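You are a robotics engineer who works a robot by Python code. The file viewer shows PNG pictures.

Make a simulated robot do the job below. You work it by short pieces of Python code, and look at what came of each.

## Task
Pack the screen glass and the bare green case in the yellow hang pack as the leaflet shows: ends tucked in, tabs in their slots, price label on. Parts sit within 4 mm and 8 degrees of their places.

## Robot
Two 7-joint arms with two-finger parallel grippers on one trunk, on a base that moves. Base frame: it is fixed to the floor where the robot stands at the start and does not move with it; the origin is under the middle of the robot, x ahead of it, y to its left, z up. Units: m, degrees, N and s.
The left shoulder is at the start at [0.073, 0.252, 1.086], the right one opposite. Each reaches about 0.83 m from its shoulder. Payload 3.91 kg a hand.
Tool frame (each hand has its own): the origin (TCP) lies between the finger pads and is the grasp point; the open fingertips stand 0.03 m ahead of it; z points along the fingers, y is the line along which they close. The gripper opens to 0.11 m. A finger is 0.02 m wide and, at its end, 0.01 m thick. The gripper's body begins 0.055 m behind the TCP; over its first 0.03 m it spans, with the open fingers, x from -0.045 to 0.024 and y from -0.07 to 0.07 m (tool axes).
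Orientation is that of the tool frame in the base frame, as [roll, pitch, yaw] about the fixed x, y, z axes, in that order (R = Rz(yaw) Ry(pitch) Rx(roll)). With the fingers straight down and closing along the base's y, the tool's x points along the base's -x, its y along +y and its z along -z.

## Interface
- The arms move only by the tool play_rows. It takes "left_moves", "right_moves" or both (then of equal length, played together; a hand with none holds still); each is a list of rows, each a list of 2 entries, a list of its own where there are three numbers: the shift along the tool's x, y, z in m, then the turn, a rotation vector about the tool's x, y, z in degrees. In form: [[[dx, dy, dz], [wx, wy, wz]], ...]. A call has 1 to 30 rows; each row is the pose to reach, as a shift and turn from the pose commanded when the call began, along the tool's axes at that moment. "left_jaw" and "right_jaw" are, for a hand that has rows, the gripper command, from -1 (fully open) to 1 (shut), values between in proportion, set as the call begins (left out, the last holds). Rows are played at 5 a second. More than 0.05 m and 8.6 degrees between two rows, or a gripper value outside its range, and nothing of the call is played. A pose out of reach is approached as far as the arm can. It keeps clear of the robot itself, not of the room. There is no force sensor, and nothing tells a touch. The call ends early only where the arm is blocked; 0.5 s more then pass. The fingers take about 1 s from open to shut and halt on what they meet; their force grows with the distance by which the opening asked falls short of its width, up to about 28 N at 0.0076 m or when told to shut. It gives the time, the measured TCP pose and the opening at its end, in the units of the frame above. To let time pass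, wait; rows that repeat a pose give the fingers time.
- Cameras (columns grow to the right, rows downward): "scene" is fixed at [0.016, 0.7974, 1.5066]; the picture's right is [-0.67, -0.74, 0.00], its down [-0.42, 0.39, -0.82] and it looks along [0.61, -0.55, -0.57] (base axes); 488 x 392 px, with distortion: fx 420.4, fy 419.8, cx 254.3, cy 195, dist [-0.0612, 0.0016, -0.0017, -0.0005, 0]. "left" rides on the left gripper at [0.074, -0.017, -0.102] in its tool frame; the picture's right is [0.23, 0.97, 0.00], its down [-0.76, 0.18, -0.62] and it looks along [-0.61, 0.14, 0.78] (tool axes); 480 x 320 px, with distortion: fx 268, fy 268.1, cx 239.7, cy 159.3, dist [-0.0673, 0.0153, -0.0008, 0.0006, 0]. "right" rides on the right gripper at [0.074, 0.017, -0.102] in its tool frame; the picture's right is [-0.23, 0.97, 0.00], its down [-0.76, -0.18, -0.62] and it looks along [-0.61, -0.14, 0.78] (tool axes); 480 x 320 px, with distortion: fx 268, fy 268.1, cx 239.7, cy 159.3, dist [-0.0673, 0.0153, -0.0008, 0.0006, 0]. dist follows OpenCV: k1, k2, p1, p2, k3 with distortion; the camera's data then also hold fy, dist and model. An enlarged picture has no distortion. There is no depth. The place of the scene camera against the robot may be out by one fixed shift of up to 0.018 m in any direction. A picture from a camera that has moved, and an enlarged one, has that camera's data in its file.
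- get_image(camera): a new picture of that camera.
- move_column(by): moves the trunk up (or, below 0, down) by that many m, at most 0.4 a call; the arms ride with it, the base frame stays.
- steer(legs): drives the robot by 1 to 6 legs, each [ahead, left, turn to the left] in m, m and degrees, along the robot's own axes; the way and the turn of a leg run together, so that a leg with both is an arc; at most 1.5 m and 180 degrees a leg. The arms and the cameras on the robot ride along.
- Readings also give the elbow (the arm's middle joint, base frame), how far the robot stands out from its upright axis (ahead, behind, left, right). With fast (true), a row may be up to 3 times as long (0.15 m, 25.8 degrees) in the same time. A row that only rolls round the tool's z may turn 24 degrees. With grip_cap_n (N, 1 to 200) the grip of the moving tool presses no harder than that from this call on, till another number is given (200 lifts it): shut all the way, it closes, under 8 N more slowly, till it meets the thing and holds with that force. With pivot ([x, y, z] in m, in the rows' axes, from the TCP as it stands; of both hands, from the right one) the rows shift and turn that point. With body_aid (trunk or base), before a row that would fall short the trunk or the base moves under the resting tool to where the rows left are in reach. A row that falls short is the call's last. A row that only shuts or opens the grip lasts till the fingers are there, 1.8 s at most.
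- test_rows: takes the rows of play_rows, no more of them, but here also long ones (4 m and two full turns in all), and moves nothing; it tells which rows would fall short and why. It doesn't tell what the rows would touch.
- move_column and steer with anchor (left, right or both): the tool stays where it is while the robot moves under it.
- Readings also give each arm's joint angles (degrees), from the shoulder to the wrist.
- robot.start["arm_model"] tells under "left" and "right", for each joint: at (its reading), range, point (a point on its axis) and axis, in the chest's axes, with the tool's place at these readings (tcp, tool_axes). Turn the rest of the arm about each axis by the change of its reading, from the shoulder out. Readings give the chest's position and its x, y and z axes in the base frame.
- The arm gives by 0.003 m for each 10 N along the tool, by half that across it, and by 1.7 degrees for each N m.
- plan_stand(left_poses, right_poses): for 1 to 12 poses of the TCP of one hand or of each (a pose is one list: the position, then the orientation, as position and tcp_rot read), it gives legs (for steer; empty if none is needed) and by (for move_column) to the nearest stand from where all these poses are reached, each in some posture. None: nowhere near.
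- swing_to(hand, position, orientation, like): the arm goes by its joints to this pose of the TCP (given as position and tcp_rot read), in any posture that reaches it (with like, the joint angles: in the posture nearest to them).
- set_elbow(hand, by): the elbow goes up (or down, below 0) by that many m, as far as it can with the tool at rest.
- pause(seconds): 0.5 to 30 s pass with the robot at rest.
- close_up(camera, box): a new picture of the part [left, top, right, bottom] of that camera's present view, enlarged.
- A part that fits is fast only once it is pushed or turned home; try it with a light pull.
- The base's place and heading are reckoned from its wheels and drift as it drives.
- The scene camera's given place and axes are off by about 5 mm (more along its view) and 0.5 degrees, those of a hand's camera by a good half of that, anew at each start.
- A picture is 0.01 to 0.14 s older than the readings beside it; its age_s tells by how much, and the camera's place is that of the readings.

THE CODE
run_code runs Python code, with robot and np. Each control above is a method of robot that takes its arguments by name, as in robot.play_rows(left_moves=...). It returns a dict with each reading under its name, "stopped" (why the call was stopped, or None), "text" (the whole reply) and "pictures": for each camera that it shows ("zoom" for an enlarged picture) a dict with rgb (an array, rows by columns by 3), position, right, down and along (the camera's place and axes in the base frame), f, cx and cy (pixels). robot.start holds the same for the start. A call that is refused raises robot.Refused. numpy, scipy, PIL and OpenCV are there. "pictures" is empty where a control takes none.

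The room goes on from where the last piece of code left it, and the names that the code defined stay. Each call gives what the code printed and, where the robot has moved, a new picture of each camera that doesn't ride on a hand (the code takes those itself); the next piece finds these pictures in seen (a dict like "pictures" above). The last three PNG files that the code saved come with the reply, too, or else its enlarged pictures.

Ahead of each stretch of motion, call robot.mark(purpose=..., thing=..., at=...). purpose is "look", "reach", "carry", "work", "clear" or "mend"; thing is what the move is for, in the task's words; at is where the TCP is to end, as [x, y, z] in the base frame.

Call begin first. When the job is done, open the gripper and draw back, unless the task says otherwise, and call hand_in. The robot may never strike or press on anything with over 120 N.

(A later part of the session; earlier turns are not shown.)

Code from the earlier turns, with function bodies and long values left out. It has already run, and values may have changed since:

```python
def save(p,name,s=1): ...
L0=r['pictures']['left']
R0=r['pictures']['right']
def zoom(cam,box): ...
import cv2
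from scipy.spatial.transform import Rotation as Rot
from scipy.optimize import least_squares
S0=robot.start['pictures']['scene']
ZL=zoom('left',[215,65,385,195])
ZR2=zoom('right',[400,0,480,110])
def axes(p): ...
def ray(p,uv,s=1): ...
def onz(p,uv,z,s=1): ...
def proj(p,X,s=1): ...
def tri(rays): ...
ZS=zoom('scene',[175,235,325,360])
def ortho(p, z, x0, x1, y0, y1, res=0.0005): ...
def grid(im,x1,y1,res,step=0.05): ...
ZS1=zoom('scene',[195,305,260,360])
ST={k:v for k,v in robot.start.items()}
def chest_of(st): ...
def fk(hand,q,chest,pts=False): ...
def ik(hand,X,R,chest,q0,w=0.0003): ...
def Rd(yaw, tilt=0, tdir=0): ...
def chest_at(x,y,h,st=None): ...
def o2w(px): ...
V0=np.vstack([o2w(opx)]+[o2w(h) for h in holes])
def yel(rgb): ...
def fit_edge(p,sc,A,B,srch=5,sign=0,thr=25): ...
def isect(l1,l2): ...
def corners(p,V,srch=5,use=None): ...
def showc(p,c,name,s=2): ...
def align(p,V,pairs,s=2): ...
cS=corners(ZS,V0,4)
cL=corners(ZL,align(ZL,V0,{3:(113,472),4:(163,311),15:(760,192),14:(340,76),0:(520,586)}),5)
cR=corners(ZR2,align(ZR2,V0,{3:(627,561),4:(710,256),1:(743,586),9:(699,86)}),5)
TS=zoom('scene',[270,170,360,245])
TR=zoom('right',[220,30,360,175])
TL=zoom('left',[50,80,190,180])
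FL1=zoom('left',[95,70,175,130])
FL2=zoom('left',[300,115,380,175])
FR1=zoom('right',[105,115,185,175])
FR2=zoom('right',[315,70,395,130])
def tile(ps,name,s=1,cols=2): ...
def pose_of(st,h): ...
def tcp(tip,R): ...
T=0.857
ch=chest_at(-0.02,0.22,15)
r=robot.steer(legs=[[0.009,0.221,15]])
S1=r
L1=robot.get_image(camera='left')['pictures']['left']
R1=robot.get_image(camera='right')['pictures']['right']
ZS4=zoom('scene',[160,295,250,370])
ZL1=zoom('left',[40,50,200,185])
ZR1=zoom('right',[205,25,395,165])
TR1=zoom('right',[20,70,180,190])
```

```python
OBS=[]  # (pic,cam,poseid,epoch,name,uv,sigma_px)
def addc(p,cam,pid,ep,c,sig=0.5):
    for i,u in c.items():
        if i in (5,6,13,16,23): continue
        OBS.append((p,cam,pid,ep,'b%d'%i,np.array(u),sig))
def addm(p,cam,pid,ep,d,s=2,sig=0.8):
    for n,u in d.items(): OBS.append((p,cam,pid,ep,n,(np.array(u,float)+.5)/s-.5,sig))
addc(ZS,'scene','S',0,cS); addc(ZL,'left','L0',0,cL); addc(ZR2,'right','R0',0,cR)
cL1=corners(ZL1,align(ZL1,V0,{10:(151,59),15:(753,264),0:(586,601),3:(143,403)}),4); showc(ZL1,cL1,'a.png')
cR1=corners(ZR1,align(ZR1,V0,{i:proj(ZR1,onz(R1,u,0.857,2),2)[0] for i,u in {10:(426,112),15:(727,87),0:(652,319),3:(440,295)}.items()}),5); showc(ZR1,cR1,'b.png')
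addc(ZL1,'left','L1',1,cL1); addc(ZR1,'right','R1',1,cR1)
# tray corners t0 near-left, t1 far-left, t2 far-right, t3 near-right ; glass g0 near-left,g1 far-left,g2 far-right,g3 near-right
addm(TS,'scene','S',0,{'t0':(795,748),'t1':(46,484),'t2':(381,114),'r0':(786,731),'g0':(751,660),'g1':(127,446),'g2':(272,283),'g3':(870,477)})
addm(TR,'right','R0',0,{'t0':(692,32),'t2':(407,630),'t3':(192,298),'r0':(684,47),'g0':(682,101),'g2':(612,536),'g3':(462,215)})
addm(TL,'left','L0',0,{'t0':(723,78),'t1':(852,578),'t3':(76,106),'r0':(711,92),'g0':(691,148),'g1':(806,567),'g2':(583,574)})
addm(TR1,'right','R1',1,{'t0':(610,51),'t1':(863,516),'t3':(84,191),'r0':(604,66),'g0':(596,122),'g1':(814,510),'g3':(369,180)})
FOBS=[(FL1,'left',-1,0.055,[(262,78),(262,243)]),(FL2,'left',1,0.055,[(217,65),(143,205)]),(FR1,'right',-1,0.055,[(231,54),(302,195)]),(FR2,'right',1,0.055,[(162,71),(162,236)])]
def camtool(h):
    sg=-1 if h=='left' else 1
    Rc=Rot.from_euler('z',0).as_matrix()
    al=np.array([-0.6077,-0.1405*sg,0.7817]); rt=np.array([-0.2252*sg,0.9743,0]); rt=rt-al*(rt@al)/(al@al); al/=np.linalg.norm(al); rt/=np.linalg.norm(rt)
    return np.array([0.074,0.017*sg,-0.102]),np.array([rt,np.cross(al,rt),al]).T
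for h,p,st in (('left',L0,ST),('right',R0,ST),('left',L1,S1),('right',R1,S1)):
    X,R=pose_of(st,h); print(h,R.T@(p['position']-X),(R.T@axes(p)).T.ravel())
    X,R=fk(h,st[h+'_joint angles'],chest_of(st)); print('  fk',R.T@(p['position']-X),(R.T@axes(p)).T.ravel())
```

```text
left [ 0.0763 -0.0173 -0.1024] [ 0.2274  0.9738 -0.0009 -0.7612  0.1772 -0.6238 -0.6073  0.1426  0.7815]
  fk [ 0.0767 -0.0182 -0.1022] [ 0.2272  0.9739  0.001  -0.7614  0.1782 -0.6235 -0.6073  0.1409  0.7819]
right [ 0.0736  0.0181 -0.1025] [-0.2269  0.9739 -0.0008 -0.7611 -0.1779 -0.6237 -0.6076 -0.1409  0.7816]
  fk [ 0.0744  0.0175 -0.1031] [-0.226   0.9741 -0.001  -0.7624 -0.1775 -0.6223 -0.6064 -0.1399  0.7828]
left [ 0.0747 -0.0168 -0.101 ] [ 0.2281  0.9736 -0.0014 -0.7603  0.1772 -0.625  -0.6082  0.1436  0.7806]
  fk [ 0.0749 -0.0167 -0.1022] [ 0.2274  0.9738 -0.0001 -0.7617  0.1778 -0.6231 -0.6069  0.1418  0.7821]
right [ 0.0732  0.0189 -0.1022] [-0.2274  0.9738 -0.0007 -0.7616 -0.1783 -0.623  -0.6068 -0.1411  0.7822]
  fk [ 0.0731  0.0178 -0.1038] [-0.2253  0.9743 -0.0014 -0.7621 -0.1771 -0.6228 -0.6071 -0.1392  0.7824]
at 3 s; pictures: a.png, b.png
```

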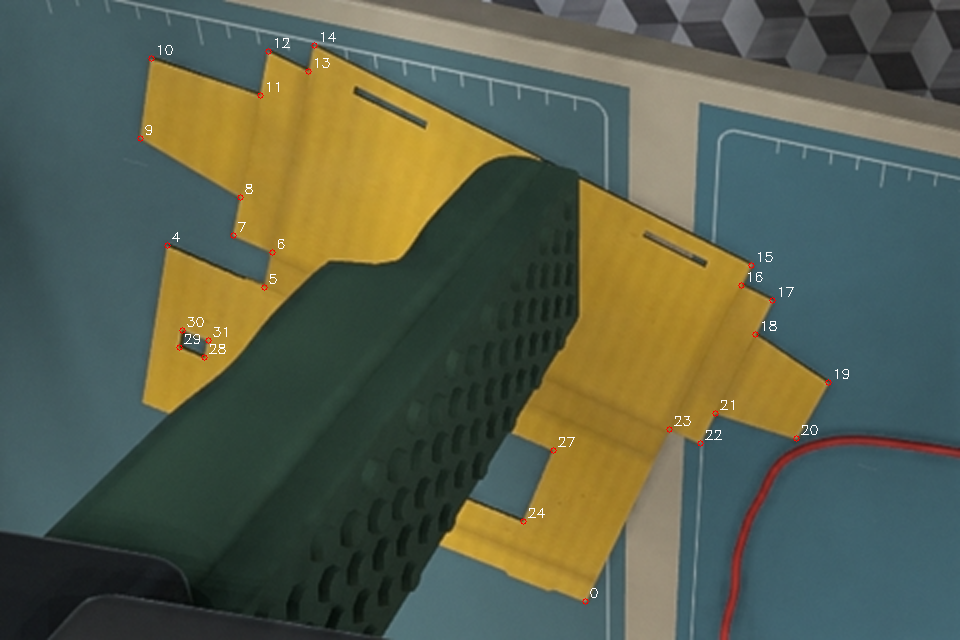

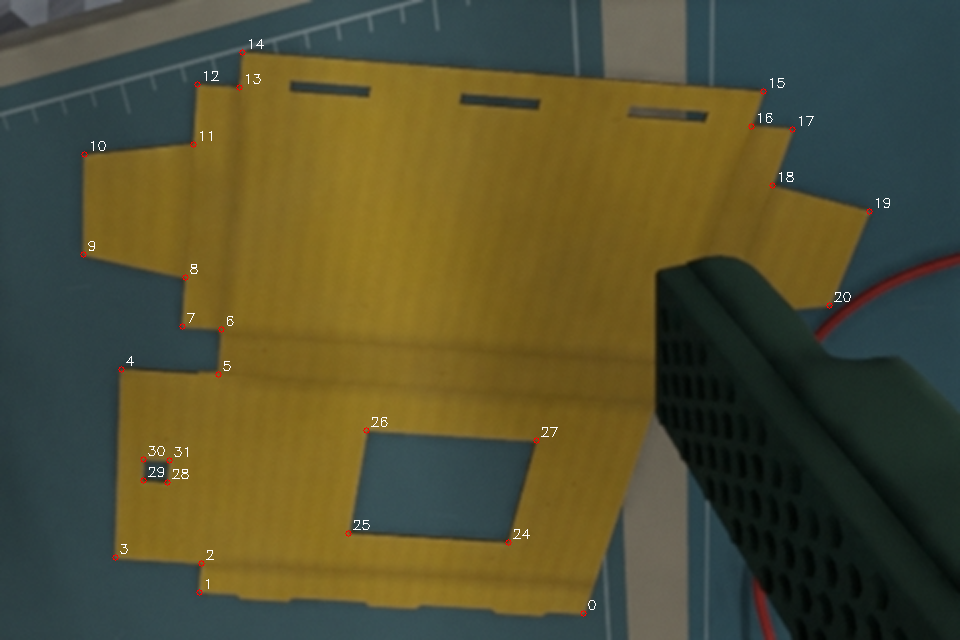

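```python
def orth(M): U,_,Vt=np.linalg.svd(M); return U@Vt
MOUNT={'left':(np.array([0.074,-0.017,-0.102]),orth(np.array([[0.2272,0.9738,0],[-0.7614,0.1777,-0.6235],[-0.6072,0.1417,0.7818]]).T)),
       'right':(np.array([0.074,0.017,-0.102]),orth(np.array([[-0.2272,0.9738,0],[-0.7614,-0.1777,-0.6235],[-0.6072,-0.1417,0.7818]]).T))}
POSE={}
def regpose(pid,h,st,pic):
    X,R=pose_of(st,h); mp,mR=MOUNT[h]
    R2=axes(pic)@mR.T; Rm=orth(R+2*R2); X2=np.array(pic['position'])-Rm@mp
    POSE[pid]=((X+X2)/2,Rm)
regpose('L0','left',ST,L0);regpose('R0','right',ST,R0);regpose('L1','left',S1,L1);regpose('R1','right',S1,R1)
def rv(v): return Rot.from_rotvec(v).as_matrix()
CAL={}
def campose(cam,pid,ep,P,tool=None):
    if cam=='scene':
        c=P['scene']; return np.array(S0['position'])+c[:3],rv(c[3:])@axes(S0)
    X,R=tool if tool is not None else POSE[pid]
    if tool is None:
        n=P['n'+pid]; X=X+n[:3]; R=rv(n[3:])@R
    mp,mR=MOUNT[cam]; c=P[cam]
    o=X+R@(mp+c[:3]); A=R@rv(c[3:])@mR
    if ep==0:
        d=P['drift']; D=rv([0,0,d[2]]); o=D@o+np.array([d[0],d[1],0]); A=D@A
    return o,A
def withpose(p,o,A):
    q=dict(p); q['position']=o;q['right'],q['down'],q['along']=A.T; return q
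PLANES={'b':0.857,'t':0.857,'g':0.868,'r':0.858}
EXTRA=[]
def bundle(verbose=True):
    names=sorted({o[4] for o in OBS}); pids=sorted({o[2] for o in OBS if o[1]!='scene'})
    spec=[('scene',np.zeros(6),[.012]*3+[.009]*3),('left',np.zeros(6),[.003]*3+[.005]*3),('right',np.zeros(6),[.003]*3+[.005]*3),('drift',np.zeros(3),[.004,.004,.01]),('fing',np.array([0.0095,0.0,0.0295,0.0]),[.001,.0003,.0007,.0005])]
    spec+=[('n'+p,np.zeros(6),[.0006]*3+[.001]*3) for p in pids]
    spec+=[('z'+k,np.array([v]),[1]) for k,v in PLANES.items()]
    for n in names:
        o=[o for o in OBS if o[4]==n][0]
        X=onz(o[0],o[5],PLANES.get(n[0],0.87)); spec.append((n,X[:2] if n[0] in PLANES else X,[1]*(2 if n[0] in PLANES else 3)))
    x0=np.concatenate([s[1] for s in spec]); sg=np.concatenate([s[2] for s in spec]); idx=np.cumsum([0]+[len(s[1]) for s in spec])
    xi=np.concatenate([CAL.get(s[0],s[1]) for s in spec])
    def un(x): return {s[0]:x[idx[i]:idx[i+1]] for i,s in enumerate(spec)}
    groups={}
    for o in OBS: groups.setdefault(id(o[0]),[]).append(o)
    def pt(P,n): return np.r_[P[n],P['z'+n[0]]] if n[0] in PLANES else P[n]
    def f(x,rep=False):
        P=un(x); res=[(x-x0)/sg]
        for g in groups.values():
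            p,cam,pid,ep=g[0][:4]; q=withpose(p,*campose(cam,pid,ep,P))
            e=proj(q,np.array([pt(P,o[4]) for o in g]))-np.array([o[5] for o in g])
            if rep: print(pid,len(g),'rms px %.2f'%np.sqrt((e**2).mean()),[(o[4],v.round(1).tolist()) for o,v in zip(g,e) if np.linalg.norm(v)>3*o[6]])
            res.append((e/np.array([o[6] for o in g])[:,None]).ravel())
        w,xc,zt,dg=P['fing']
        for p,h,s,g,uvs in FOBS:
            q=withpose(p,*campose(h,None,1,P,(np.zeros(3),np.eye(3))))
            e=proj(q,np.array([[xc+w,s*(g+dg),zt],[xc-w,s*(g+dg),zt]]))-np.array(uvs)
            if rep: print('f',h,e.ravel().round(1))
            res.append(e.ravel()/2.5)
        res.append([(P['zb'][0]-P['zt'][0])/0.001])
        for fn in EXTRA: res.append(fn(P))
        return np.concatenate(res)
    s=least_squares(f,xi,loss='soft_l1',f_scale=2,x_scale=np.minimum(sg,0.002))
    P=un(s.x); CAL.update(P); cov=np.linalg.pinv(s.jac.T@s.jac); SD=un(np.sqrt(np.diag(cov)))
    if verbose:
        f(s.x,True)
        for k in ['scene','left','right','drift','fing']+['z'+k for k in PLANES]: print(k,P[k],'+-',SD[k])
        print('b14',P['b14'],SD['b14'])
    return P
def PT(n): return np.r_[CAL[n],CAL['z'+n[0]]] if n[0] in PLANES else CAL[n]
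P=bundle()
for n in ['g0','g1','g2','g3','t0','t1','t2','t3']: print(n,PT(n))
```

```text
S 27 rms px 0.12 []
L0 25 rms px 0.09 []
R0 11 rms px 0.14 []
L1 22 rms px 0.08 []
R1 25 rms px 0.10 []
S 8 rms px 0.44 []
R0 7 rms px 0.44 []
L0 7 rms px 0.28 []
R1 7 rms px 0.42 []
f left [0.3 0.1 0.  1. ]
f left [-0.1  0.4 -0.4 -3.5]
f right [-2.  -0.2  0.9 -2.7]
f right [0.8 0.5 0.6 3.4]
scene [ 0.0033 -0.0055 -0.0039 -0.0006 -0.0054 -0.0137] +- [0.0016 0.002  0.0023 0.0019 0.0016 0.002 ]
left [ 0.0009  0.      0.0011  0.0025 -0.0016 -0.0068] +- [0.0007 0.0003 0.0011 0.0014 0.002  0.0017]
right [-0.0012  0.0001  0.0006  0.0016  0.0067  0.0021] +- [0.0007 0.0003 0.0012 0.0015 0.0025 0.0018]
drift [-0.0002  0.0025 -0.003 ] +- [0.0009 0.0012 0.0014]
fing [0.0095 0.     0.0294 0.0001] +- [0.0001 0.0003 0.0007 0.0004]
zb [0.8599] +- [0.0022]
zt [0.8598] +- [0.0022]
zg [0.8707] +- [0.0021]
zr [0.8607] +- [0.0022]
b14 [0.3475 0.3327] [0.0013 0.0007]
g0 [0.434  0.1331 0.8707]
g1 [0.5855 0.1769 0.8707]
g2 [0.6074 0.1018 0.8707]
g3 [0.4557 0.0581 0.8707]
t0 [0.4159 0.1387 0.8598]
t1 [0.5976 0.1916 0.8598]
t2 [0.6508 0.0096 0.8598]
t3 [ 0.4684 -0.043   0.8598]
at 3 s; pictures: none, as the robot has not moved
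```

```python
from scipy.spatial.transform import Slerp
CMD={'left':(POSE['L1'][0].copy(),POSE['L1'][1].copy()),'right':(POSE['R1'][0].copy(),POSE['R1'][1].copy())}
LAST=S1; ERR={'left':[],'right':[]}
def jaw(gap): return float(np.clip(1-2*gap/0.11,-1,1))
def eul(R): return Rot.from_matrix(R).as_euler('xyz',degrees=True)
def tipof(h): X,R=CMD[h]; return X+0.03*R[:,2]
def path(h,wps,v=0.2,w=38,rnd=0.03,n=None,start=None,ease=True):
    """wps: list of (tip,R). Rounded corners, eased timing; returns TCP poses per row."""
    X,R=start or CMD[h]; W=[(X+0.03*R[:,2],R)]+[(np.array(a,float),b) for a,b in wps]
    D=[];Q=[]
    for (a,Ra),(b,Rb) in zip(W[:-1],W[1:]):
        ang=np.degrees(Rot.from_matrix(Ra.T@Rb).magnitude()); L=max(np.linalg.norm(b-a),ang/w*v,1e-4); k=max(2,int(L/0.001))
        t=np.arange(k)/k; D.append(a+(b-a)*t[:,None]); Q.append(Slerp([0,1],Rot.from_matrix([Ra,Rb]))(t).as_quat())
    D=np.vstack(D+[W[-1][0]]); Q=np.vstack(Q+[Rot.from_matrix(W[-1][1]).as_quat()])
    for i in range(1,len(Q)):
        if Q[i]@Q[i-1]<0: Q[i]*=-1
    N=len(D); m=int(rnd/0.001); D2=D.copy();Q2=Q.copy()
    for i in range(N):
        k=min(m,i,N-1-i); D2[i]=D[i-k:i+k+1].mean(0); Q2[i]=Q[i-k:i+k+1].mean(0)
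    n=n or max(2,int(np.ceil(N*0.001/v*5*(1.3 if ease else 1))))
    t=np.arange(1,n+1)/n
    if ease:
        a=0.23; vm=1/(1-a); s=np.where(t<a,vm*t*t/(2*a),np.where(t>1-a,1-vm*(1-t)**2/(2*a),vm*(t-a/2)))
    else: s=t
    out=[]
    for x in s*(N-1):
        i=min(int(x),N-2); f=x-i; Rr=Rot.from_quat(Q2[i]*(1-f)+Q2[i+1]*f).as_matrix(); out.append((D2[i]*(1-f)+D2[i+1]*f-0.03*Rr[:,2],Rr))
    return out
def rows(h,ps):
    X,R=CMD[h]; return [[(R.T@(x-X)).round(5).tolist(),np.degrees(Rot.from_matrix(R.T@r).as_rotvec()).round(3).tolist()] for x,r in ps]
def pad(ps,n): return ps+[ps[-1]]*(n-len(ps))
def test(left=None,right=None):
    n=max(len(left or []),len(right or [])); kw={}
    if left: kw['left_moves']=rows('left',pad(left,n))
    if right: kw['right_moves']=rows('right',pad(right,n))
    t=robot.test_rows(**kw)['text']; print('test:',t); return 'every row is in reach' in t
def play(left=None,right=None,lgap=None,rgap=None,cap=None,quiet=False):
    global LAST
    n=max(len(left or []),len(right or [])); kw={}
    if left: left=pad(left,n); kw['left_moves']=rows('left',left)
    if right: right=pad(right,n); kw['right_moves']=rows('right',right)
    if lgap is not None: kw['left_jaw']=jaw(lgap)
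    if rgap is not None: kw['right_jaw']=jaw(rgap)
    if cap is not None: kw['grip_cap_n']=cap
    r=robot.play_rows(**kw); LAST=r
    if r['stopped']: print('STOPPED',r['text'])
    for h,ps in (('left',left),('right',right)):
        if ps:
            CMD[h]=ps[-1]; X,R=pose_of(r,h); e=X-CMD[h][0]; er=np.degrees(Rot.from_matrix(R@CMD[h][1].T).as_rotvec())
            if not quiet: print(h,'t',r['time'],'tip',(X+0.03*R[:,2]),'err mm',(e*1000).round(1),'deg',er.round(2),'gap',r[h+'_finger_gap'],'q',r[h+'_joint angles'])
    if r['stopped']: raise RuntimeError('stopped')
    return r
def scam(p): return withpose(p,*campose('scene',None,1,CAL))
def drawarm(im,h,q,ch):
    X,R,Pj=fk(h,q,ch,True); c=scam(S0)
    segs=[(Pj[1],Pj[3],.062),(Pj[3],Pj[5],.055),(Pj[5],X-0.075*R[:,2],.055),(X-.07*R[:,2]+.05*R[:,1],X-.07*R[:,2]-.05*R[:,1],.03),(X-.1*R[:,2],X-.11*R[:,2]+.075*R[:,0],.025),(X-.05*R[:,2],X+.02*R[:,2],.015)]
    for a,b,rr in segs:
        for t in np.linspace(0,1,25):
            p=a+(b-a)*t; d=(p-c['position'])@c['along']; u=proj({k:v for k,v in c.items() if k!='dist'},p)[0]
            cv2.circle(im,(int(u[0]),int(u[1])),int(420*rr/d),(200,200,255),-1)
CH=chest_of(S1); ims=[]
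for tip,R in [([0.40,0.58,0.96],Rd(89,15,89)),([0.40,0.62,0.93],Rd(89,25,89)),([0.42,0.60,1.0],Rd(89,15,70)),([0.403,0.515,0.858],Rd(89))]:
    q,e=ik('left',tcp(tip,R),R,CH,np.array([110,41,-78,110,-96,97,141.])); print(q.round(0),e)
    im=S0['rgb'].copy(); drawarm(im,'left',q,CH); ims.append(cv2.addWeighted(im,.7,S0['rgb'],.3,0))
tile(ims,'a.png')
```

```text
[114.  51. -66. 101. -78. 101. 127.] 8.815837887895805e-06
[108.  57. -64.  95. -73.  96. 114.] 1.4577450920573622e-05
[120.  45. -66.  88. -76. 110. 122.] 1.4242834857433633e-05
[110.  41. -78. 109. -96.  97. 142.] 3.651578013972797e-07
at 3 s; pictures: a.png
```

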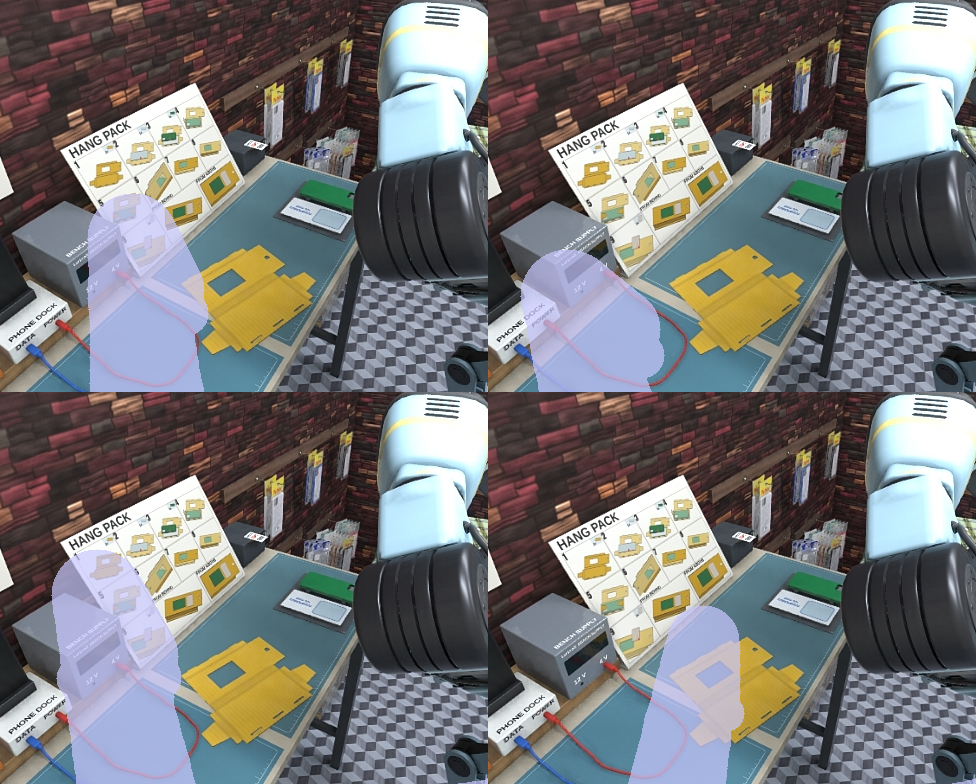

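```python
gc=np.mean([PT('g%d'%i) for i in range(4)],0); d=PT('g1')-PT('g0')+PT('g2')-PT('g3'); gy=np.degrees(np.arctan2(d[1],d[0])); print(gc,gy)
ps=path('right',[([gc[0]-0.02,gc[1]+0.02,0.99],Rd(180+gy)),([gc[0],gc[1],0.93],Rd(180+gy))],v=0.22,rnd=0.04)
if test(right=ps):
    robot.mark(purpose='reach',thing='screen glass',at=ps[-1][0].tolist())
    play(right=ps,rgap=0.089)
    S2=LAST
    Rl=Rd(89,20,89); Xl=tcp([0.40,0.60,0.97],Rl)
    q,e=ik('left',Xl,Rl,chest_of(LAST),np.array([110,41,-78,110,-96,97,141.])); print(q.round(1),e)
    robot.mark(purpose='reach',thing='hang pack, left end',at=Xl.tolist())
    r=robot.swing_to(hand='left',position=Xl.tolist(),orientation=eul(Rl).tolist(),like=q.tolist()); print(r['text']); S2=LAST=r; CMD['left']=(Xl,Rl)
L2=robot.get_image(camera='left')['pictures']['left']; R2=robot.get_image(camera='right')['pictures']['right']
save(L2,'a.png',2); save(R2,'b.png',2)
```

```text
[0.5207 0.1175 0.8707] 16.098371607910348
test: every row is in reach
right t 5.5 tip [0.5205 0.117  0.9268] err mm [-0.1 -0.6 -3.2] deg [0.16 0.15 0.  ] gap 0.0891 q [127.8, 49.3, -89.3, 107.5, -83.4, 94.4, -122.6]
[112.8  53.7 -64.1  97.4 -74.1 100.3 121.1] 1.139374043211786e-05
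time: 11.4
left_position: [0.3996, 0.6103, 0.9985]
left_tcp_rot: [-179.9, 20.1, 88.8]
left_finger_gap: 0.1101
left_joint angles: [111.7, 53.1, -62.0, 97.4, -74.5, 101.6, 121.4]
left_elbow: [0.1341, 0.7806, 1.0695]
right_position: [0.5208, 0.1179, 0.9573]
right_tcp_rot: [179.9, -0.1, -163.9]
right_finger_gap: 0.0891
right_joint angles: [129.5, 49.3, -91.0, 107.5, -82.6, 93.6, -122.7]
right_elbow: [0.4035, -0.1691, 1.1232]
trunk travel left (down, up): [-0.35, 0.164]
robot x, y, heading: [-0.0205, 0.2185, 15.0]
stands out: [0.583, 0.306, 0.58, 0.551]
chest position: [0.0338, 0.2343, 1.0976]
chest axes: [[0.831, 0.2231, -0.5097], [-0.2593, 0.9658, 0.0], [0.4922, 0.1322, 0.8604]]
at 11 s; pictures: scene, a.png, b.png
```

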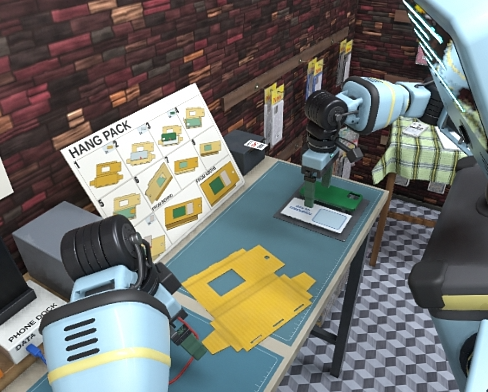

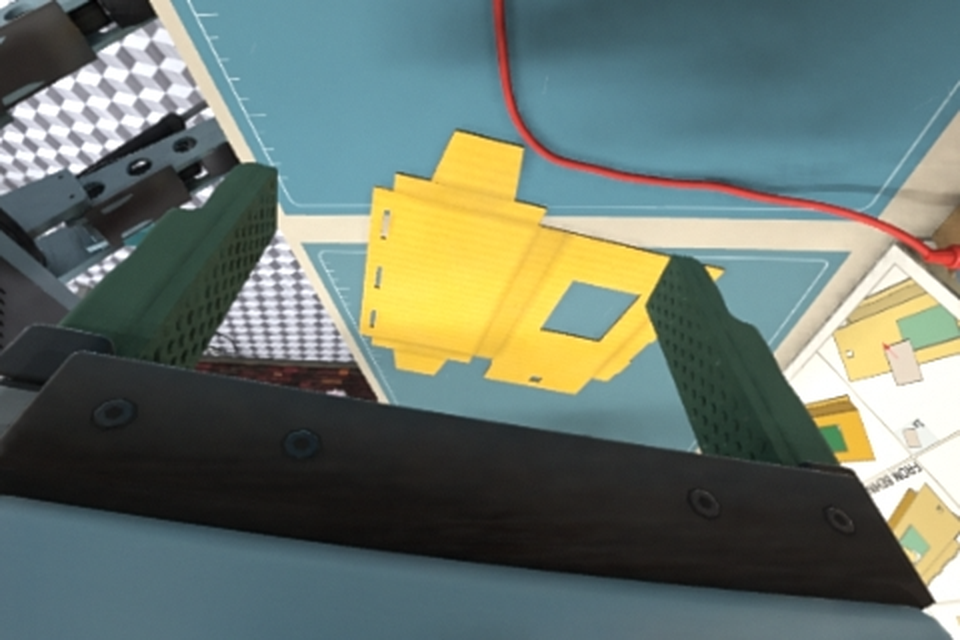

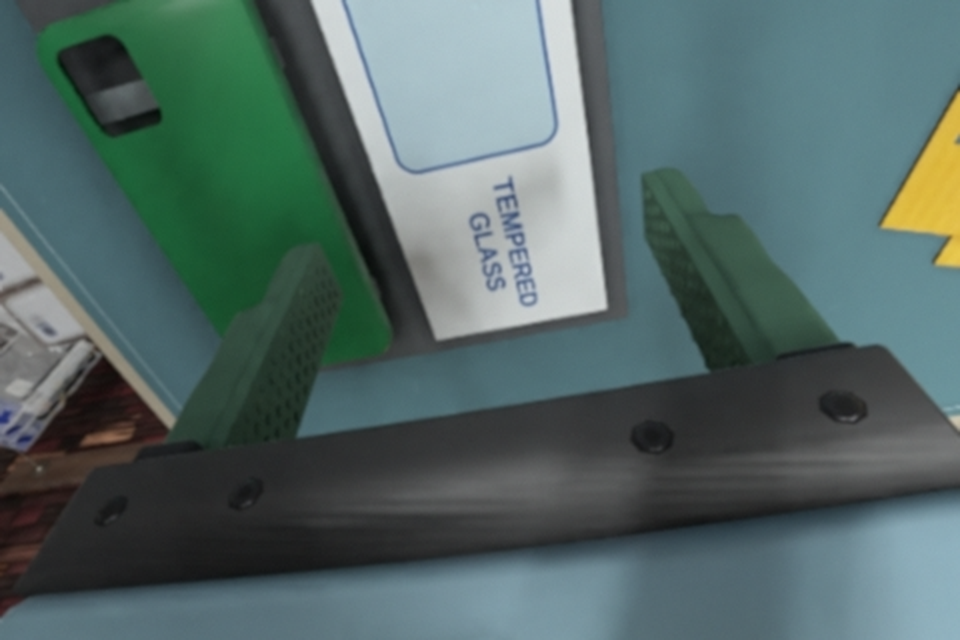

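```python
regpose('L2','left',S2,L2);regpose('R2','right',S2,R2)
def cal(p,cam,pid=None,st=None):
    if cam=='scene': return scam(p)
    if pid is not None and 'n'+pid in CAL: return withpose(p,*campose(cam,pid,1,CAL))
    if pid is None: regpose('tmp',cam,st or LAST,p); pid='tmp'
    return withpose(p,*campose(cam,None,1,CAL,POSE[pid]))
def VB():
    V=V0.copy()
    have=[i for i in range(32) if 'b%d'%i in CAL]
    M,_=cv2.estimateAffinePartial2D(V0[have,:2]*1000,np.array([CAL['b%d'%i] for i in have])*1000); V[:,:2]=(V0[:,:2]*1000@M[:,:2].T+M[:,2])/1000
    for i in have: V[i,:2]=CAL['b%d'%i]
    V[:,2]=CAL['zb'][0]; return V
ZL2=zoom('left',[170,55,370,205]); c=corners(cal(ZL2,'left','L2'),VB(),5); showc(ZL2,c,'a.png'); addc(ZL2,'left','L2',1,c)
ZR2b=zoom('right',[150,80,330,195]); save(ZR2b,'b.png',2)
ZS5=zoom('scene',[275,165,365,245]); save(ZS5,'c.png',2)
ZR2c=zoom('right',[410,40,480,140]); c=corners(cal(ZR2c,'right','R2'),VB(),9); print(c)
```

```text
{1: array([408.9064, 293.6845]), 2: array([443.0701, 246.7767]), 3: array([319.5402, 236.5433]), 29: array([446.2556, 101.5175])}
at 11 s; pictures: a.png, b.png, c.png
```

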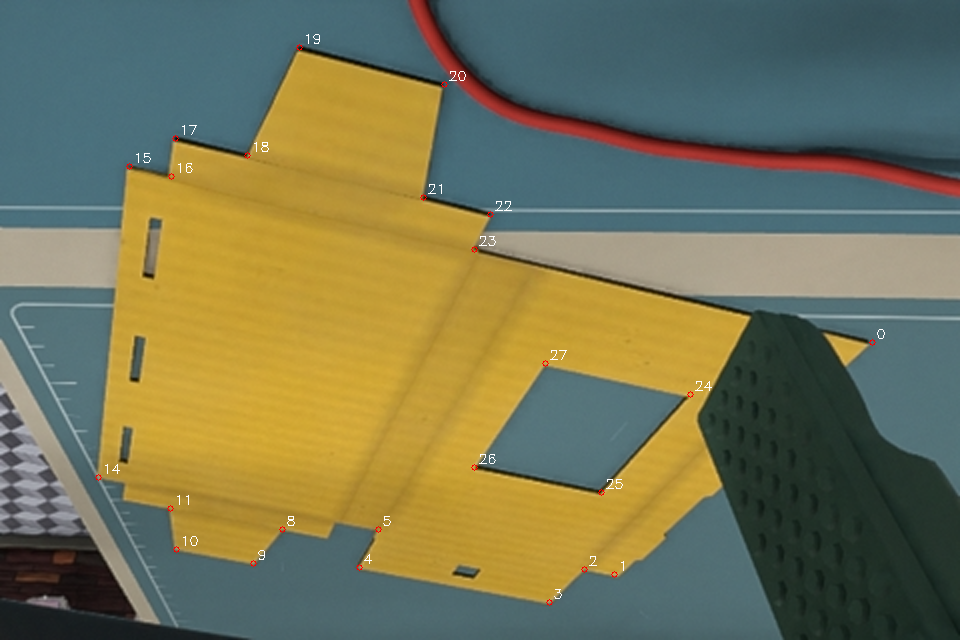

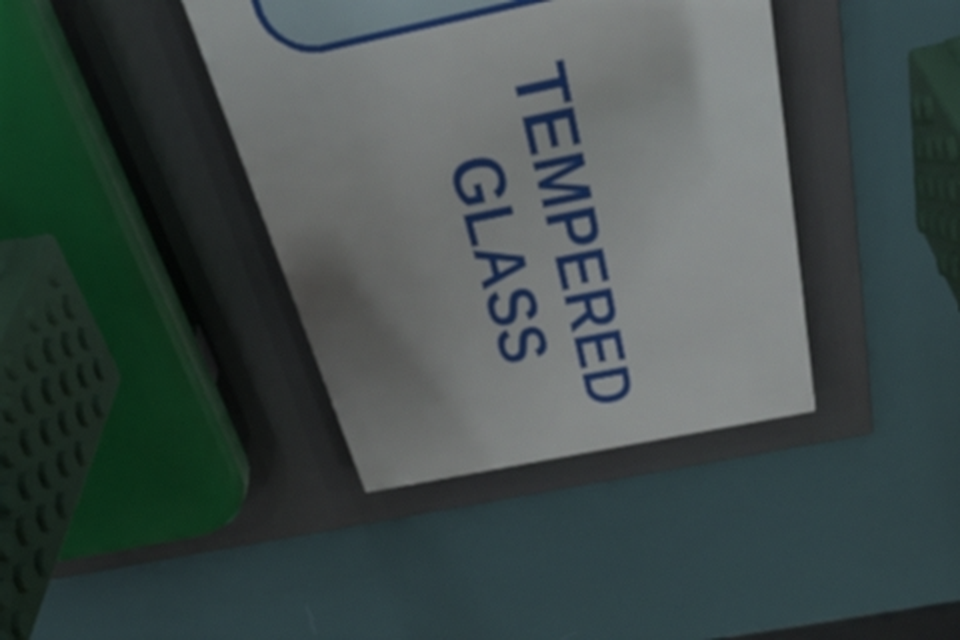

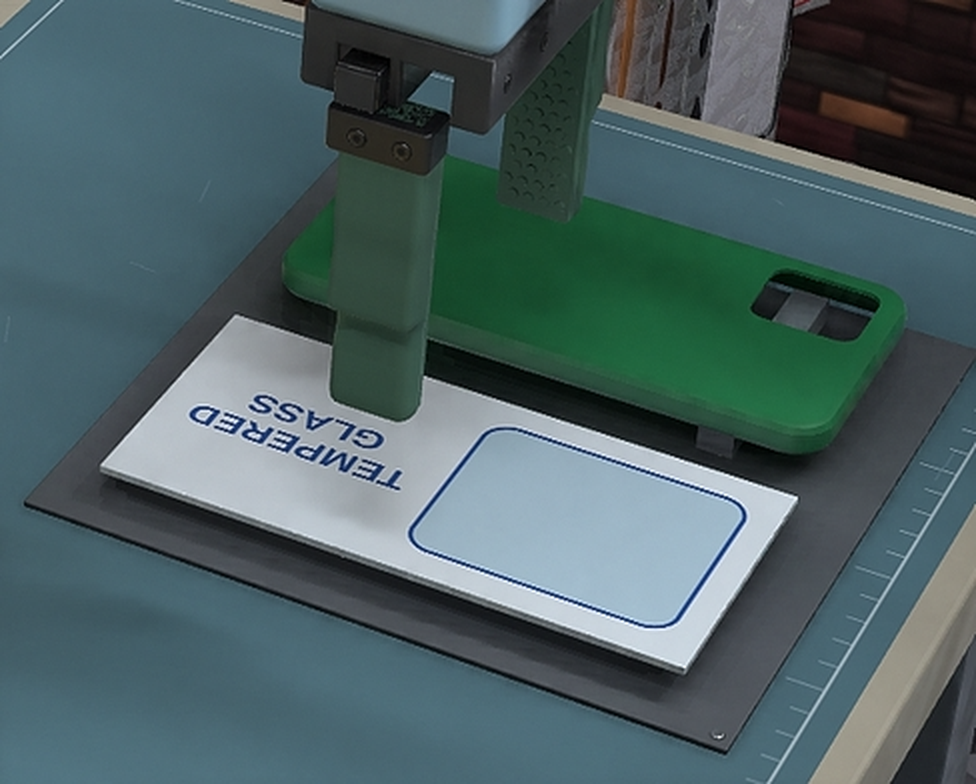

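```python
addc(ZR2c,'right','R2',1,{k:v for k,v in c.items() if k!=29},0.8)
addm(ZR2b,'right','R2',1,{'g2':(366,492),'g1':(815,411),'t1':(872,431)})
addm(ZS5,'scene','S',1,{'g0':(684,668),'g1':(100,467),'g2':(238,315),'g3':(798,496),'t0':(726,751),'t1':(24,504),'r0':(717,735)})
FOBS.append((ZR2b,'right',1,0.0445,[(227*2+0.5-0.0,24),(458.5,115)]))
def fin_scene(pic,pid,pts):
    def fn(P):
        X,R=POSE[pid]; n=P['n'+pid]; X=X+n[:3]; R=rv(n[3:])@R; w,xc,zt,dg=P['fing']
        q=withpose(pic,*campose('scene',None,1,P))
        W=np.array([X+R@np.array([xc+sx*w,sy*(g+dg),zt]) for sx,sy,g,uv in pts])
        return ((proj(q,W,2)-np.array([p[3] for p in pts]))/3).ravel()
    return fn
EXTRA.append(fin_scene(ZS5,'R2',[(-1,-1,0.0445,(499,209)),(1,-1,0.0445,(568,223))]))
P=bundle(); print(EXTRA[0](P)*3)
for n in ['g0','g1','g2','g3']: print(n,PT(n))
zs=scam(ZS5); zg=PT('g0')[2]
# thickness of glass and of blank from scene edge heights
def height(p,top_uv,bot_uv,ztop,s=2):
    X=onz(p,top_uv,ztop,s); o,d=ray(p,bot_uv,s); t=np.dot(X[:2]-o[:2],d[:2])/np.dot(d[:2],d[:2]); return ztop-(o+d*t)[2]
print('glass t',height(zs,(684,668),(684,675),zg),'blank t',height(scam(ZS1),(277,701),(277,711),PT('b0')[2]))
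def ortho_r(p,z,c,ang,L,W,res):
    a=np.radians(ang); e1=np.array([np.cos(a),np.sin(a),0]); e2=np.array([-np.sin(a),np.cos(a),0])
    s=np.arange(L/2,-L/2,-res); t=np.arange(W/2,-W/2,-res); A,B=np.meshgrid(s,t,indexing='ij')
    Pw=np.array([c[0],c[1],z])+A.reshape(-1,1)*e1+B.reshape(-1,1)*e2; uv=proj(p,Pw).astype(np.float32)
    return cv2.remap(p['rgb'],uv[:,0].reshape(A.shape),uv[:,1].reshape(A.shape),cv2.INTER_CUBIC)
gc=np.mean([PT('g%d'%i) for i in range(4)],0); d=PT('g1')-PT('g0')+PT('g2')-PT('g3'); gy=np.degrees(np.arctan2(d[1],d[0])); print(gc,gy)
e1=np.array([np.cos(np.radians(gy)),np.sin(np.radians(gy)),0]); e2=np.array([-e1[1],e1[0],0])
TRc=withpose(TR,*campose('right','R0',0,CAL)); TR1c=cal(TR1,'right','R1'); R2c=cal(R2,'right','R2')
for z in (0.874,0.878,0.882):
    print(z,[onz(p,u,z,2)[:2] for p,u in ((zs,(751,313)),(TRc,(350,383)),(TR1c,(262,330)),(R2c,(161,118)))])
tile([ortho_r(p,0.878,gc-0.07*e2,gy,0.2,0.16,0.0004) for p in (zs,TRc,TR1c,R2c)],'a.png',1,2)
```

```text
S 27 rms px 0.16 []
L0 25 rms px 0.11 []
R0 11 rms px 0.15 []
L1 22 rms px 0.10 []
R1 25 rms px 0.12 []
S 8 rms px 0.40 []
R0 7 rms px 0.50 []
L0 7 rms px 0.29 []
R1 7 rms px 0.44 []
L2 21 rms px 0.36 [('b1', [1.9, 0.3])]
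R2 3 rms px 0.25 []
R2 3 rms px 0.23 []
S 7 rms px 0.43 []
f left [ 0.6 -0.8 -0.1  0.9]
f left [-0.4  0.7 -0.9 -2.6]
f right [-1.9 -0.6  0.9 -2.5]
f right [0.7 0.8 0.3 4.2]
f right [-0.2  1.4 -0.1 -5.2]
scene [ 0.0025 -0.006  -0.0038 -0.0014 -0.0049 -0.0128] +- [0.0013 0.0012 0.0018 0.0015 0.0014 0.0014]
left [ 0.0011 -0.0003  0.0002  0.0019  0.0009 -0.0084] +- [0.0005 0.0003 0.0009 0.001  0.0011 0.0013]
right [-0.0008  0.     -0.0002  0.0007  0.008   0.0009] +- [0.0005 0.0003 0.0009 0.0013 0.0017 0.0014]
drift [ 0.0001  0.0023 -0.0029] +- [0.0008 0.0009 0.0012]
fing [0.0096 0.0001 0.0295 0.0004] +- [0.0001 0.0003 0.0007 0.0003]
zb [0.8611] +- [0.0009]
zt [0.8608] +- [0.0009]
zg [0.8719] +- [0.0009]
zr [0.8616] +- [0.001]
b14 [0.3464 0.3327] [0.0005 0.0004]
[-1.7373 -6.8167 -0.4441  0.5461]
g0 [0.4329 0.1333 0.8719]
g1 [0.5841 0.1773 0.8719]
g2 [0.6057 0.1025 0.8719]
g3 [0.4547 0.0584 0.8719]
glass t 0.0021246227132489803 blank t 0.0020385199580933433
[0.5193 0.1179 0.8719] 16.250189076605896
0.874 [array([0.51  , 0.0038]), array([0.5088, 0.0088]), array([0.5102, 0.0047]), array([0.5077, 0.006 ])]
0.878 [array([0.5069, 0.0088]), array([0.5065, 0.0089]), array([0.5076, 0.0079]), array([0.5063, 0.0084])]
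0.882 [array([0.5038, 0.0138]), array([0.5043, 0.0091]), array([0.505 , 0.0111]), array([0.505 , 0.0107])]
at 11 s; pictures: a.png
```

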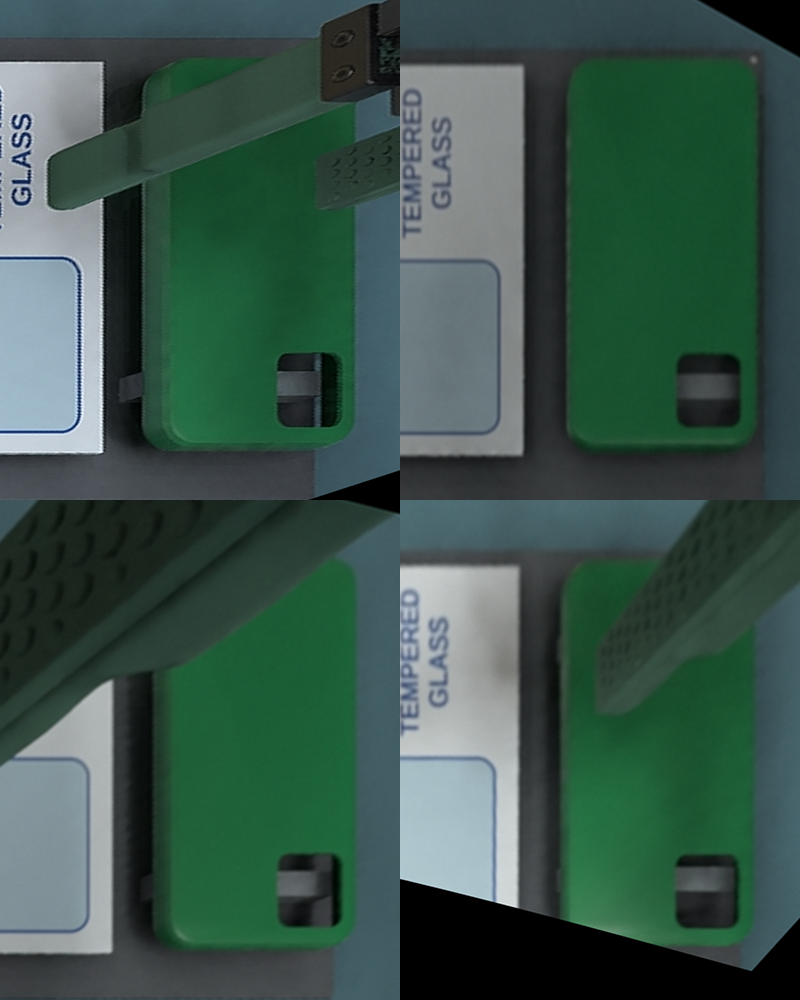

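```python
V=VB()
du=(V[15]-V[14])+(V[19]-V[10])+(V[20]-V[9])+(V[0]-V[1]); ay=np.degrees(np.arctan2(du[1],du[0])); print('long axis heading',ay)
PK={'ang':ay-90,'c':np.mean(V[[7,12,17,22,8,11,18,21]],0)}
def pk(x,y,z=0):  # pack frame: x toward lid, y to the left, z above floor's top face
    a=np.radians(PK['ang']); return PK['c']+np.array([x*np.cos(a)-y*np.sin(a),x*np.sin(a)+y*np.cos(a),z])
def topk(X):
    a=np.radians(PK['ang']); d=np.array(X)-PK['c']; return np.array([d[0]*np.cos(a)+d[1]*np.sin(a),-d[0]*np.sin(a)+d[1]*np.cos(a),d[2]])
print(PK)
for i in range(32): print(i,(topk(V[i])*1000).round(1)[:2],end='; ')
def pkview(p,z=0,c=(0,0),L=0.24,W=0.3,res=0.0003,step=0.01):
    im=ortho_r(p,PK['c'][2]+z,pk(*c),PK['ang'],L,W,res).copy()
    for x in np.arange(np.ceil((c[0]-L/2)/step)*step,c[0]+L/2,step):
        r=int(round((c[0]+L/2-x)/res)); cv2.line(im,(0,r),(12,r),(255,255,255),1); cv2.putText(im,'%d'%round(x*1000),(14,r+4),0,0.35,(255,255,255),1)
    for y in np.arange(np.ceil((c[1]-W/2)/step)*step,c[1]+W/2,step):
        k=int(round((c[1]+W/2-y)/res)); cv2.line(im,(k,0),(k,10),(255,255,255),1); cv2.putText(im,'%d'%round(y*1000),(k-10,22),0,0.3,(255,255,255),1)
    return im
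save(pkview(scam(ZS),0,(0.055,0)),'a.png')
p3=zoom('scene',[150,110,195,155]); p4=zoom('scene',[180,105,215,135]); p2=zoom('scene',[125,125,165,165]); pa=zoom('scene',[195,160,243,210])
tile([p2,p3,p4,pa],'b.png')
```

```text
long axis heading 87.93428557953577
{'ang': np.float64(-2.065714420464232), 'c': array([0.4012, 0.4144, 0.8611])}
0 [161.3  83.1]; 1 [161.  -83.1]; 2 [146. -83.]; 3 [ 145.7 -118.9]; 4 [  60.  -118.9]; 5 [ 58.5 -83.2]; 6 [ 41.7 -83.2]; 7 [ 41.5 -97.2]; 8 [ 23.  -97.1]; 9 [  17.1 -133.1]; 10 [ -16.8 -133.2]; 11 [-22.9 -97.2]; 12 [-41.3 -97.2]; 13 [-41.5 -84. ]; 14 [-51.9 -83.6]; 15 [-51.9  83.7]; 16 [-41.3  83.5]; 17 [-41.4  97.1]; 18 [-23.   97.2]; 19 [-17.  133.2]; 20 [ 17.  133.3]; 21 [22.9 97.2]; 22 [41.2 97.2]; 23 [42.  83.2]; 24 [126.8  42.2]; 25 [126.8 -24. ]; 26 [ 78.7 -24. ]; 27 [78.7 42.1]; 28 [107.8 -99. ]; 29 [ 107.8 -108.8]; 30 [  97.9 -108.9]; 31 [ 97.9 -98.9];
at 11 s; pictures: a.png, b.png
```

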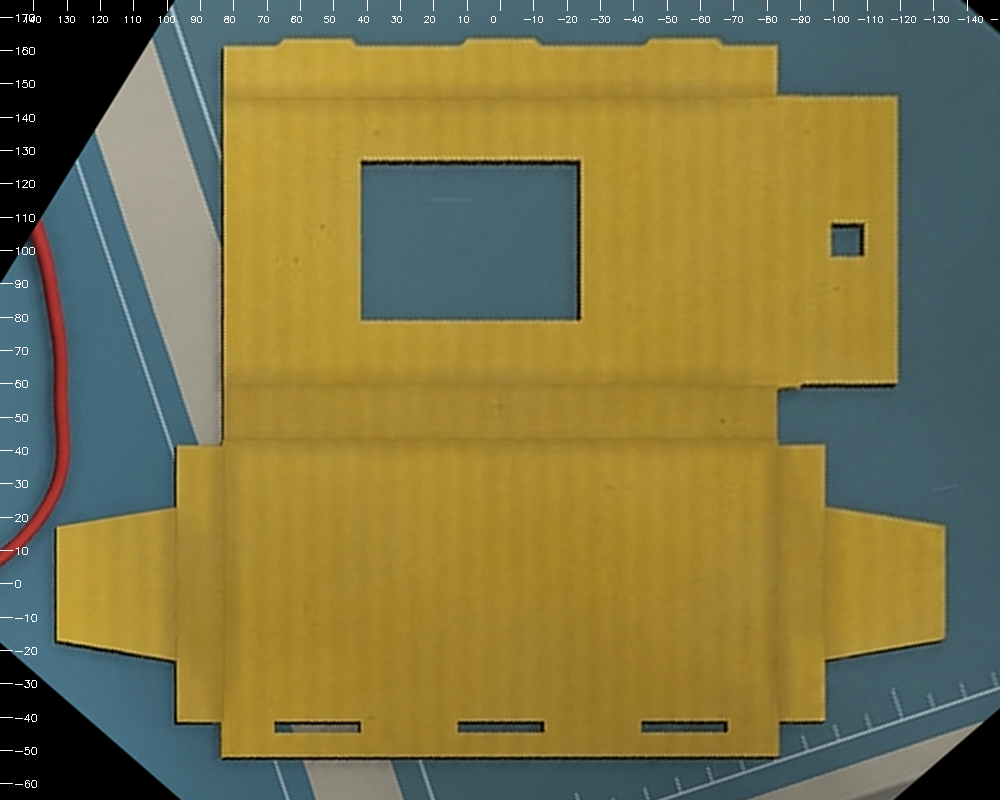

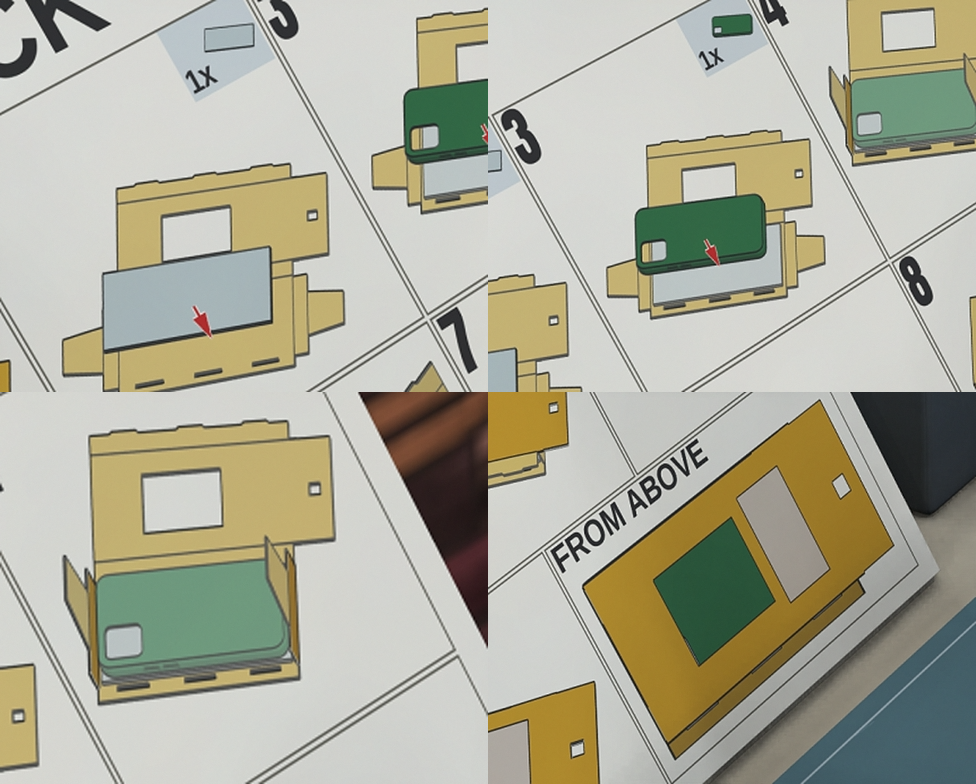

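```python
for h,pid in (('right','R2'),('left','L2')):
    X,R=POSE[pid]; n=CAL['n'+pid]; print(h,((X+n[:3]-CMD[h][0])*1000).round(1),np.degrees(Rot.from_matrix(R@CMD[h][1].T).as_rotvec()).round(2),(fk(h,S2[h+'_joint angles'],chest_of(S2))[0]-CMD[h][0])*1000)
CMD['right']=(CMD['right'][0]+np.array([0,0,-0.0028]),CMD['right'][1])
ps=path('right',[([gc[0],gc[1],0.90],Rd(180+gy)),([gc[0],gc[1],0.8688],Rd(180+gy))],v=0.07)
robot.mark(purpose='reach',thing='screen glass',at=ps[-1][0].tolist())
play(right=ps,rgap=0.086); S3=LAST
R3=robot.get_image(camera='right')['pictures']['right']; save(R3,'a.png',2)
ZS6=zoom('scene',[280,180,350,240]); save(ZS6,'b.png',2)
ZR3=zoom('right',[130,70,370,190]); save(ZR3,'c.png',2)
```

```text
right [-0.1  1.  -2.8] [ 0.05  0.07 -0.01] [-0.1602  0.1674 -2.5995]
left [-1.3  0.2  0.7] [-0.05  0.11 -0.26] [-0.383   0.0892  0.4376]
right t 13.0 tip [0.5181 0.1172 0.8697] err mm [-1.1 -0.7  0.9] deg [ 0.07  0.12 -0.15] gap 0.0859 q [123.5, 49.8, -93.2, 108.9, -88.4, 88.4, -122.0]
at 13 s; pictures: scene, a.png, b.png, c.png
```

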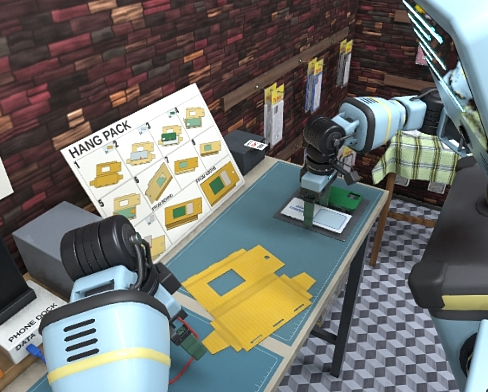

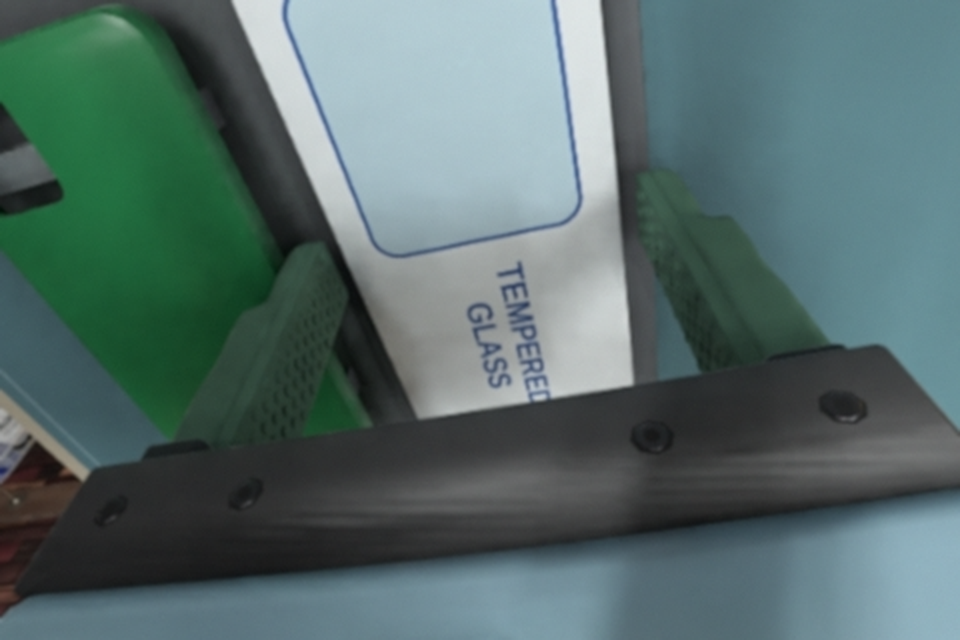

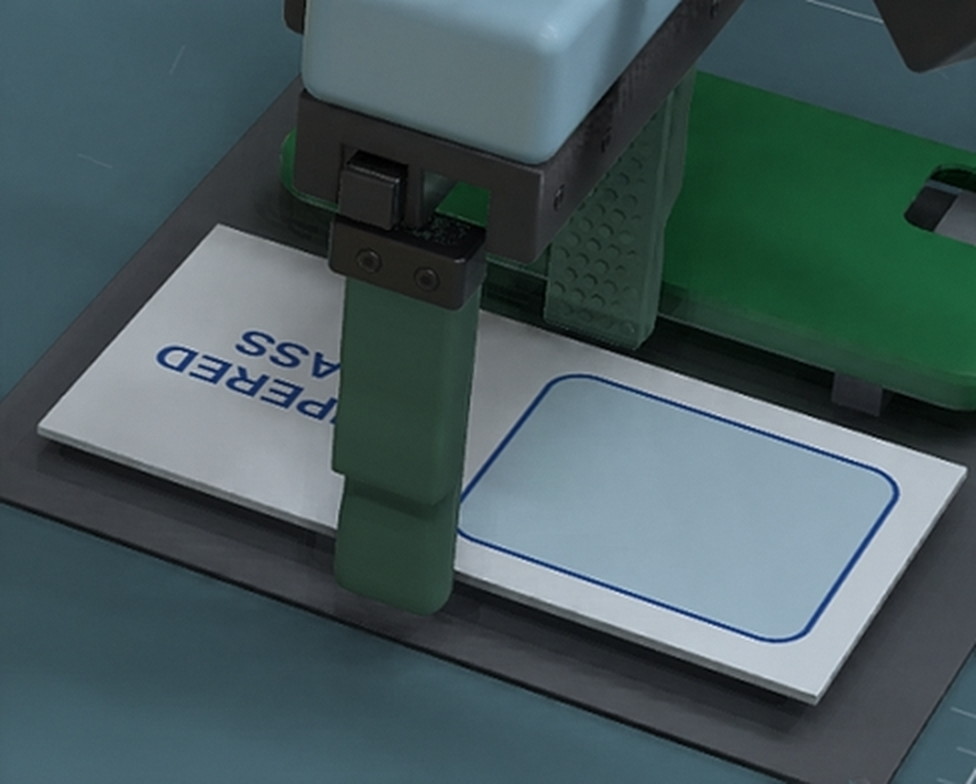

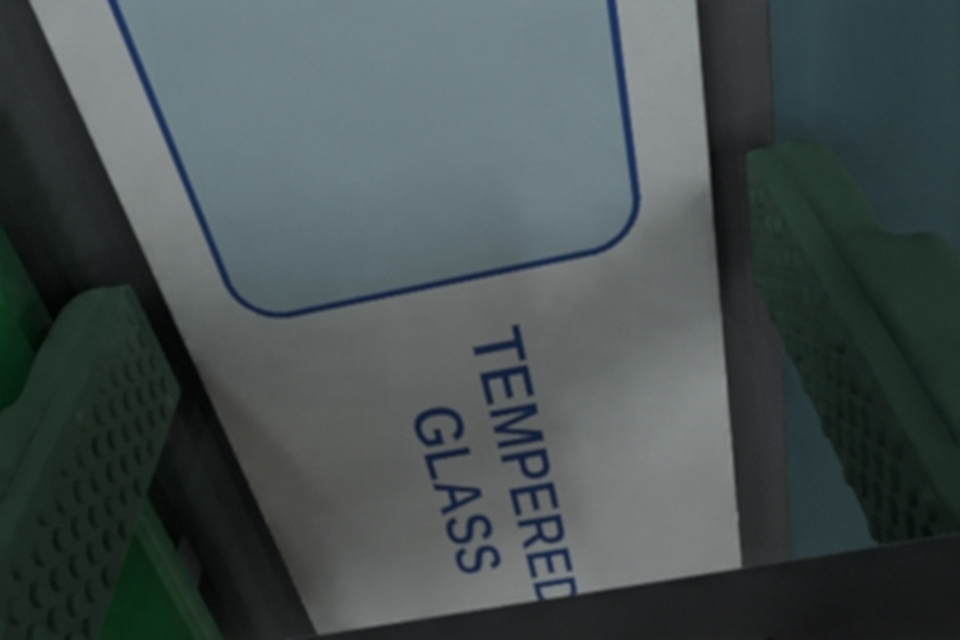

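```python
def toolcam(p,h): return withpose(p,*campose(h,None,1,CAL,(np.zeros(3),np.eye(3))))
q=toolcam(ZR3,'right')
for z in (0.025,0.027,0.029):
    a=[onz(q,u,z,2) for u in ((29,0),(316,634),(697,0),(742,568))]; print(z,[round(x[1]*1000,1) for x in a], round((a[2][1]+a[3][1]-a[0][1]-a[1][1])*500,2))
print(np.linalg.norm(PT('g0')-PT('g3')),np.linalg.norm(PT('g1')-PT('g2')))
print([onz(q,u,0.0295,2) for u in ((130,286),(181,386),(748,152),(752,275))])
zs=scam(ZS6)
for u in ((543,328),(638,350)):
    o,d=ray(zs,u,2); t=(-0.0434+0.0-(o-gc)@e2)/(d@e2); X=o+d*t; print(X,(X-gc)@e1)
regpose('R3','right',S3,R3); print(POSE['R3'][0]-CMD['right'][0])
```

```text
0.025 [np.float64(-37.6), np.float64(-37.8), np.float64(37.9), np.float64(37.9)] 75.59
0.027 [np.float64(-38.5), np.float64(-38.7), np.float64(38.2), np.float64(38.2)] 76.78
0.029 [np.float64(-39.3), np.float64(-39.5), np.float64(38.5), np.float64(38.6)] 77.97
0.0780605963666355 0.07789051990497046
[array([ 0.0095, -0.0436,  0.0295]), array([-0.0086, -0.043 ,  0.0295]), array([0.0098, 0.0436, 0.0295]), array([-0.0089,  0.0432,  0.0295])]
[0.5408 0.0789 0.8687] 0.00964680780745457
[0.5217 0.0733 0.8708] -0.010225031731224193
[-0.0013  0.      0.0016]
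at 13 s; pictures: none, as the robot has not moved
```

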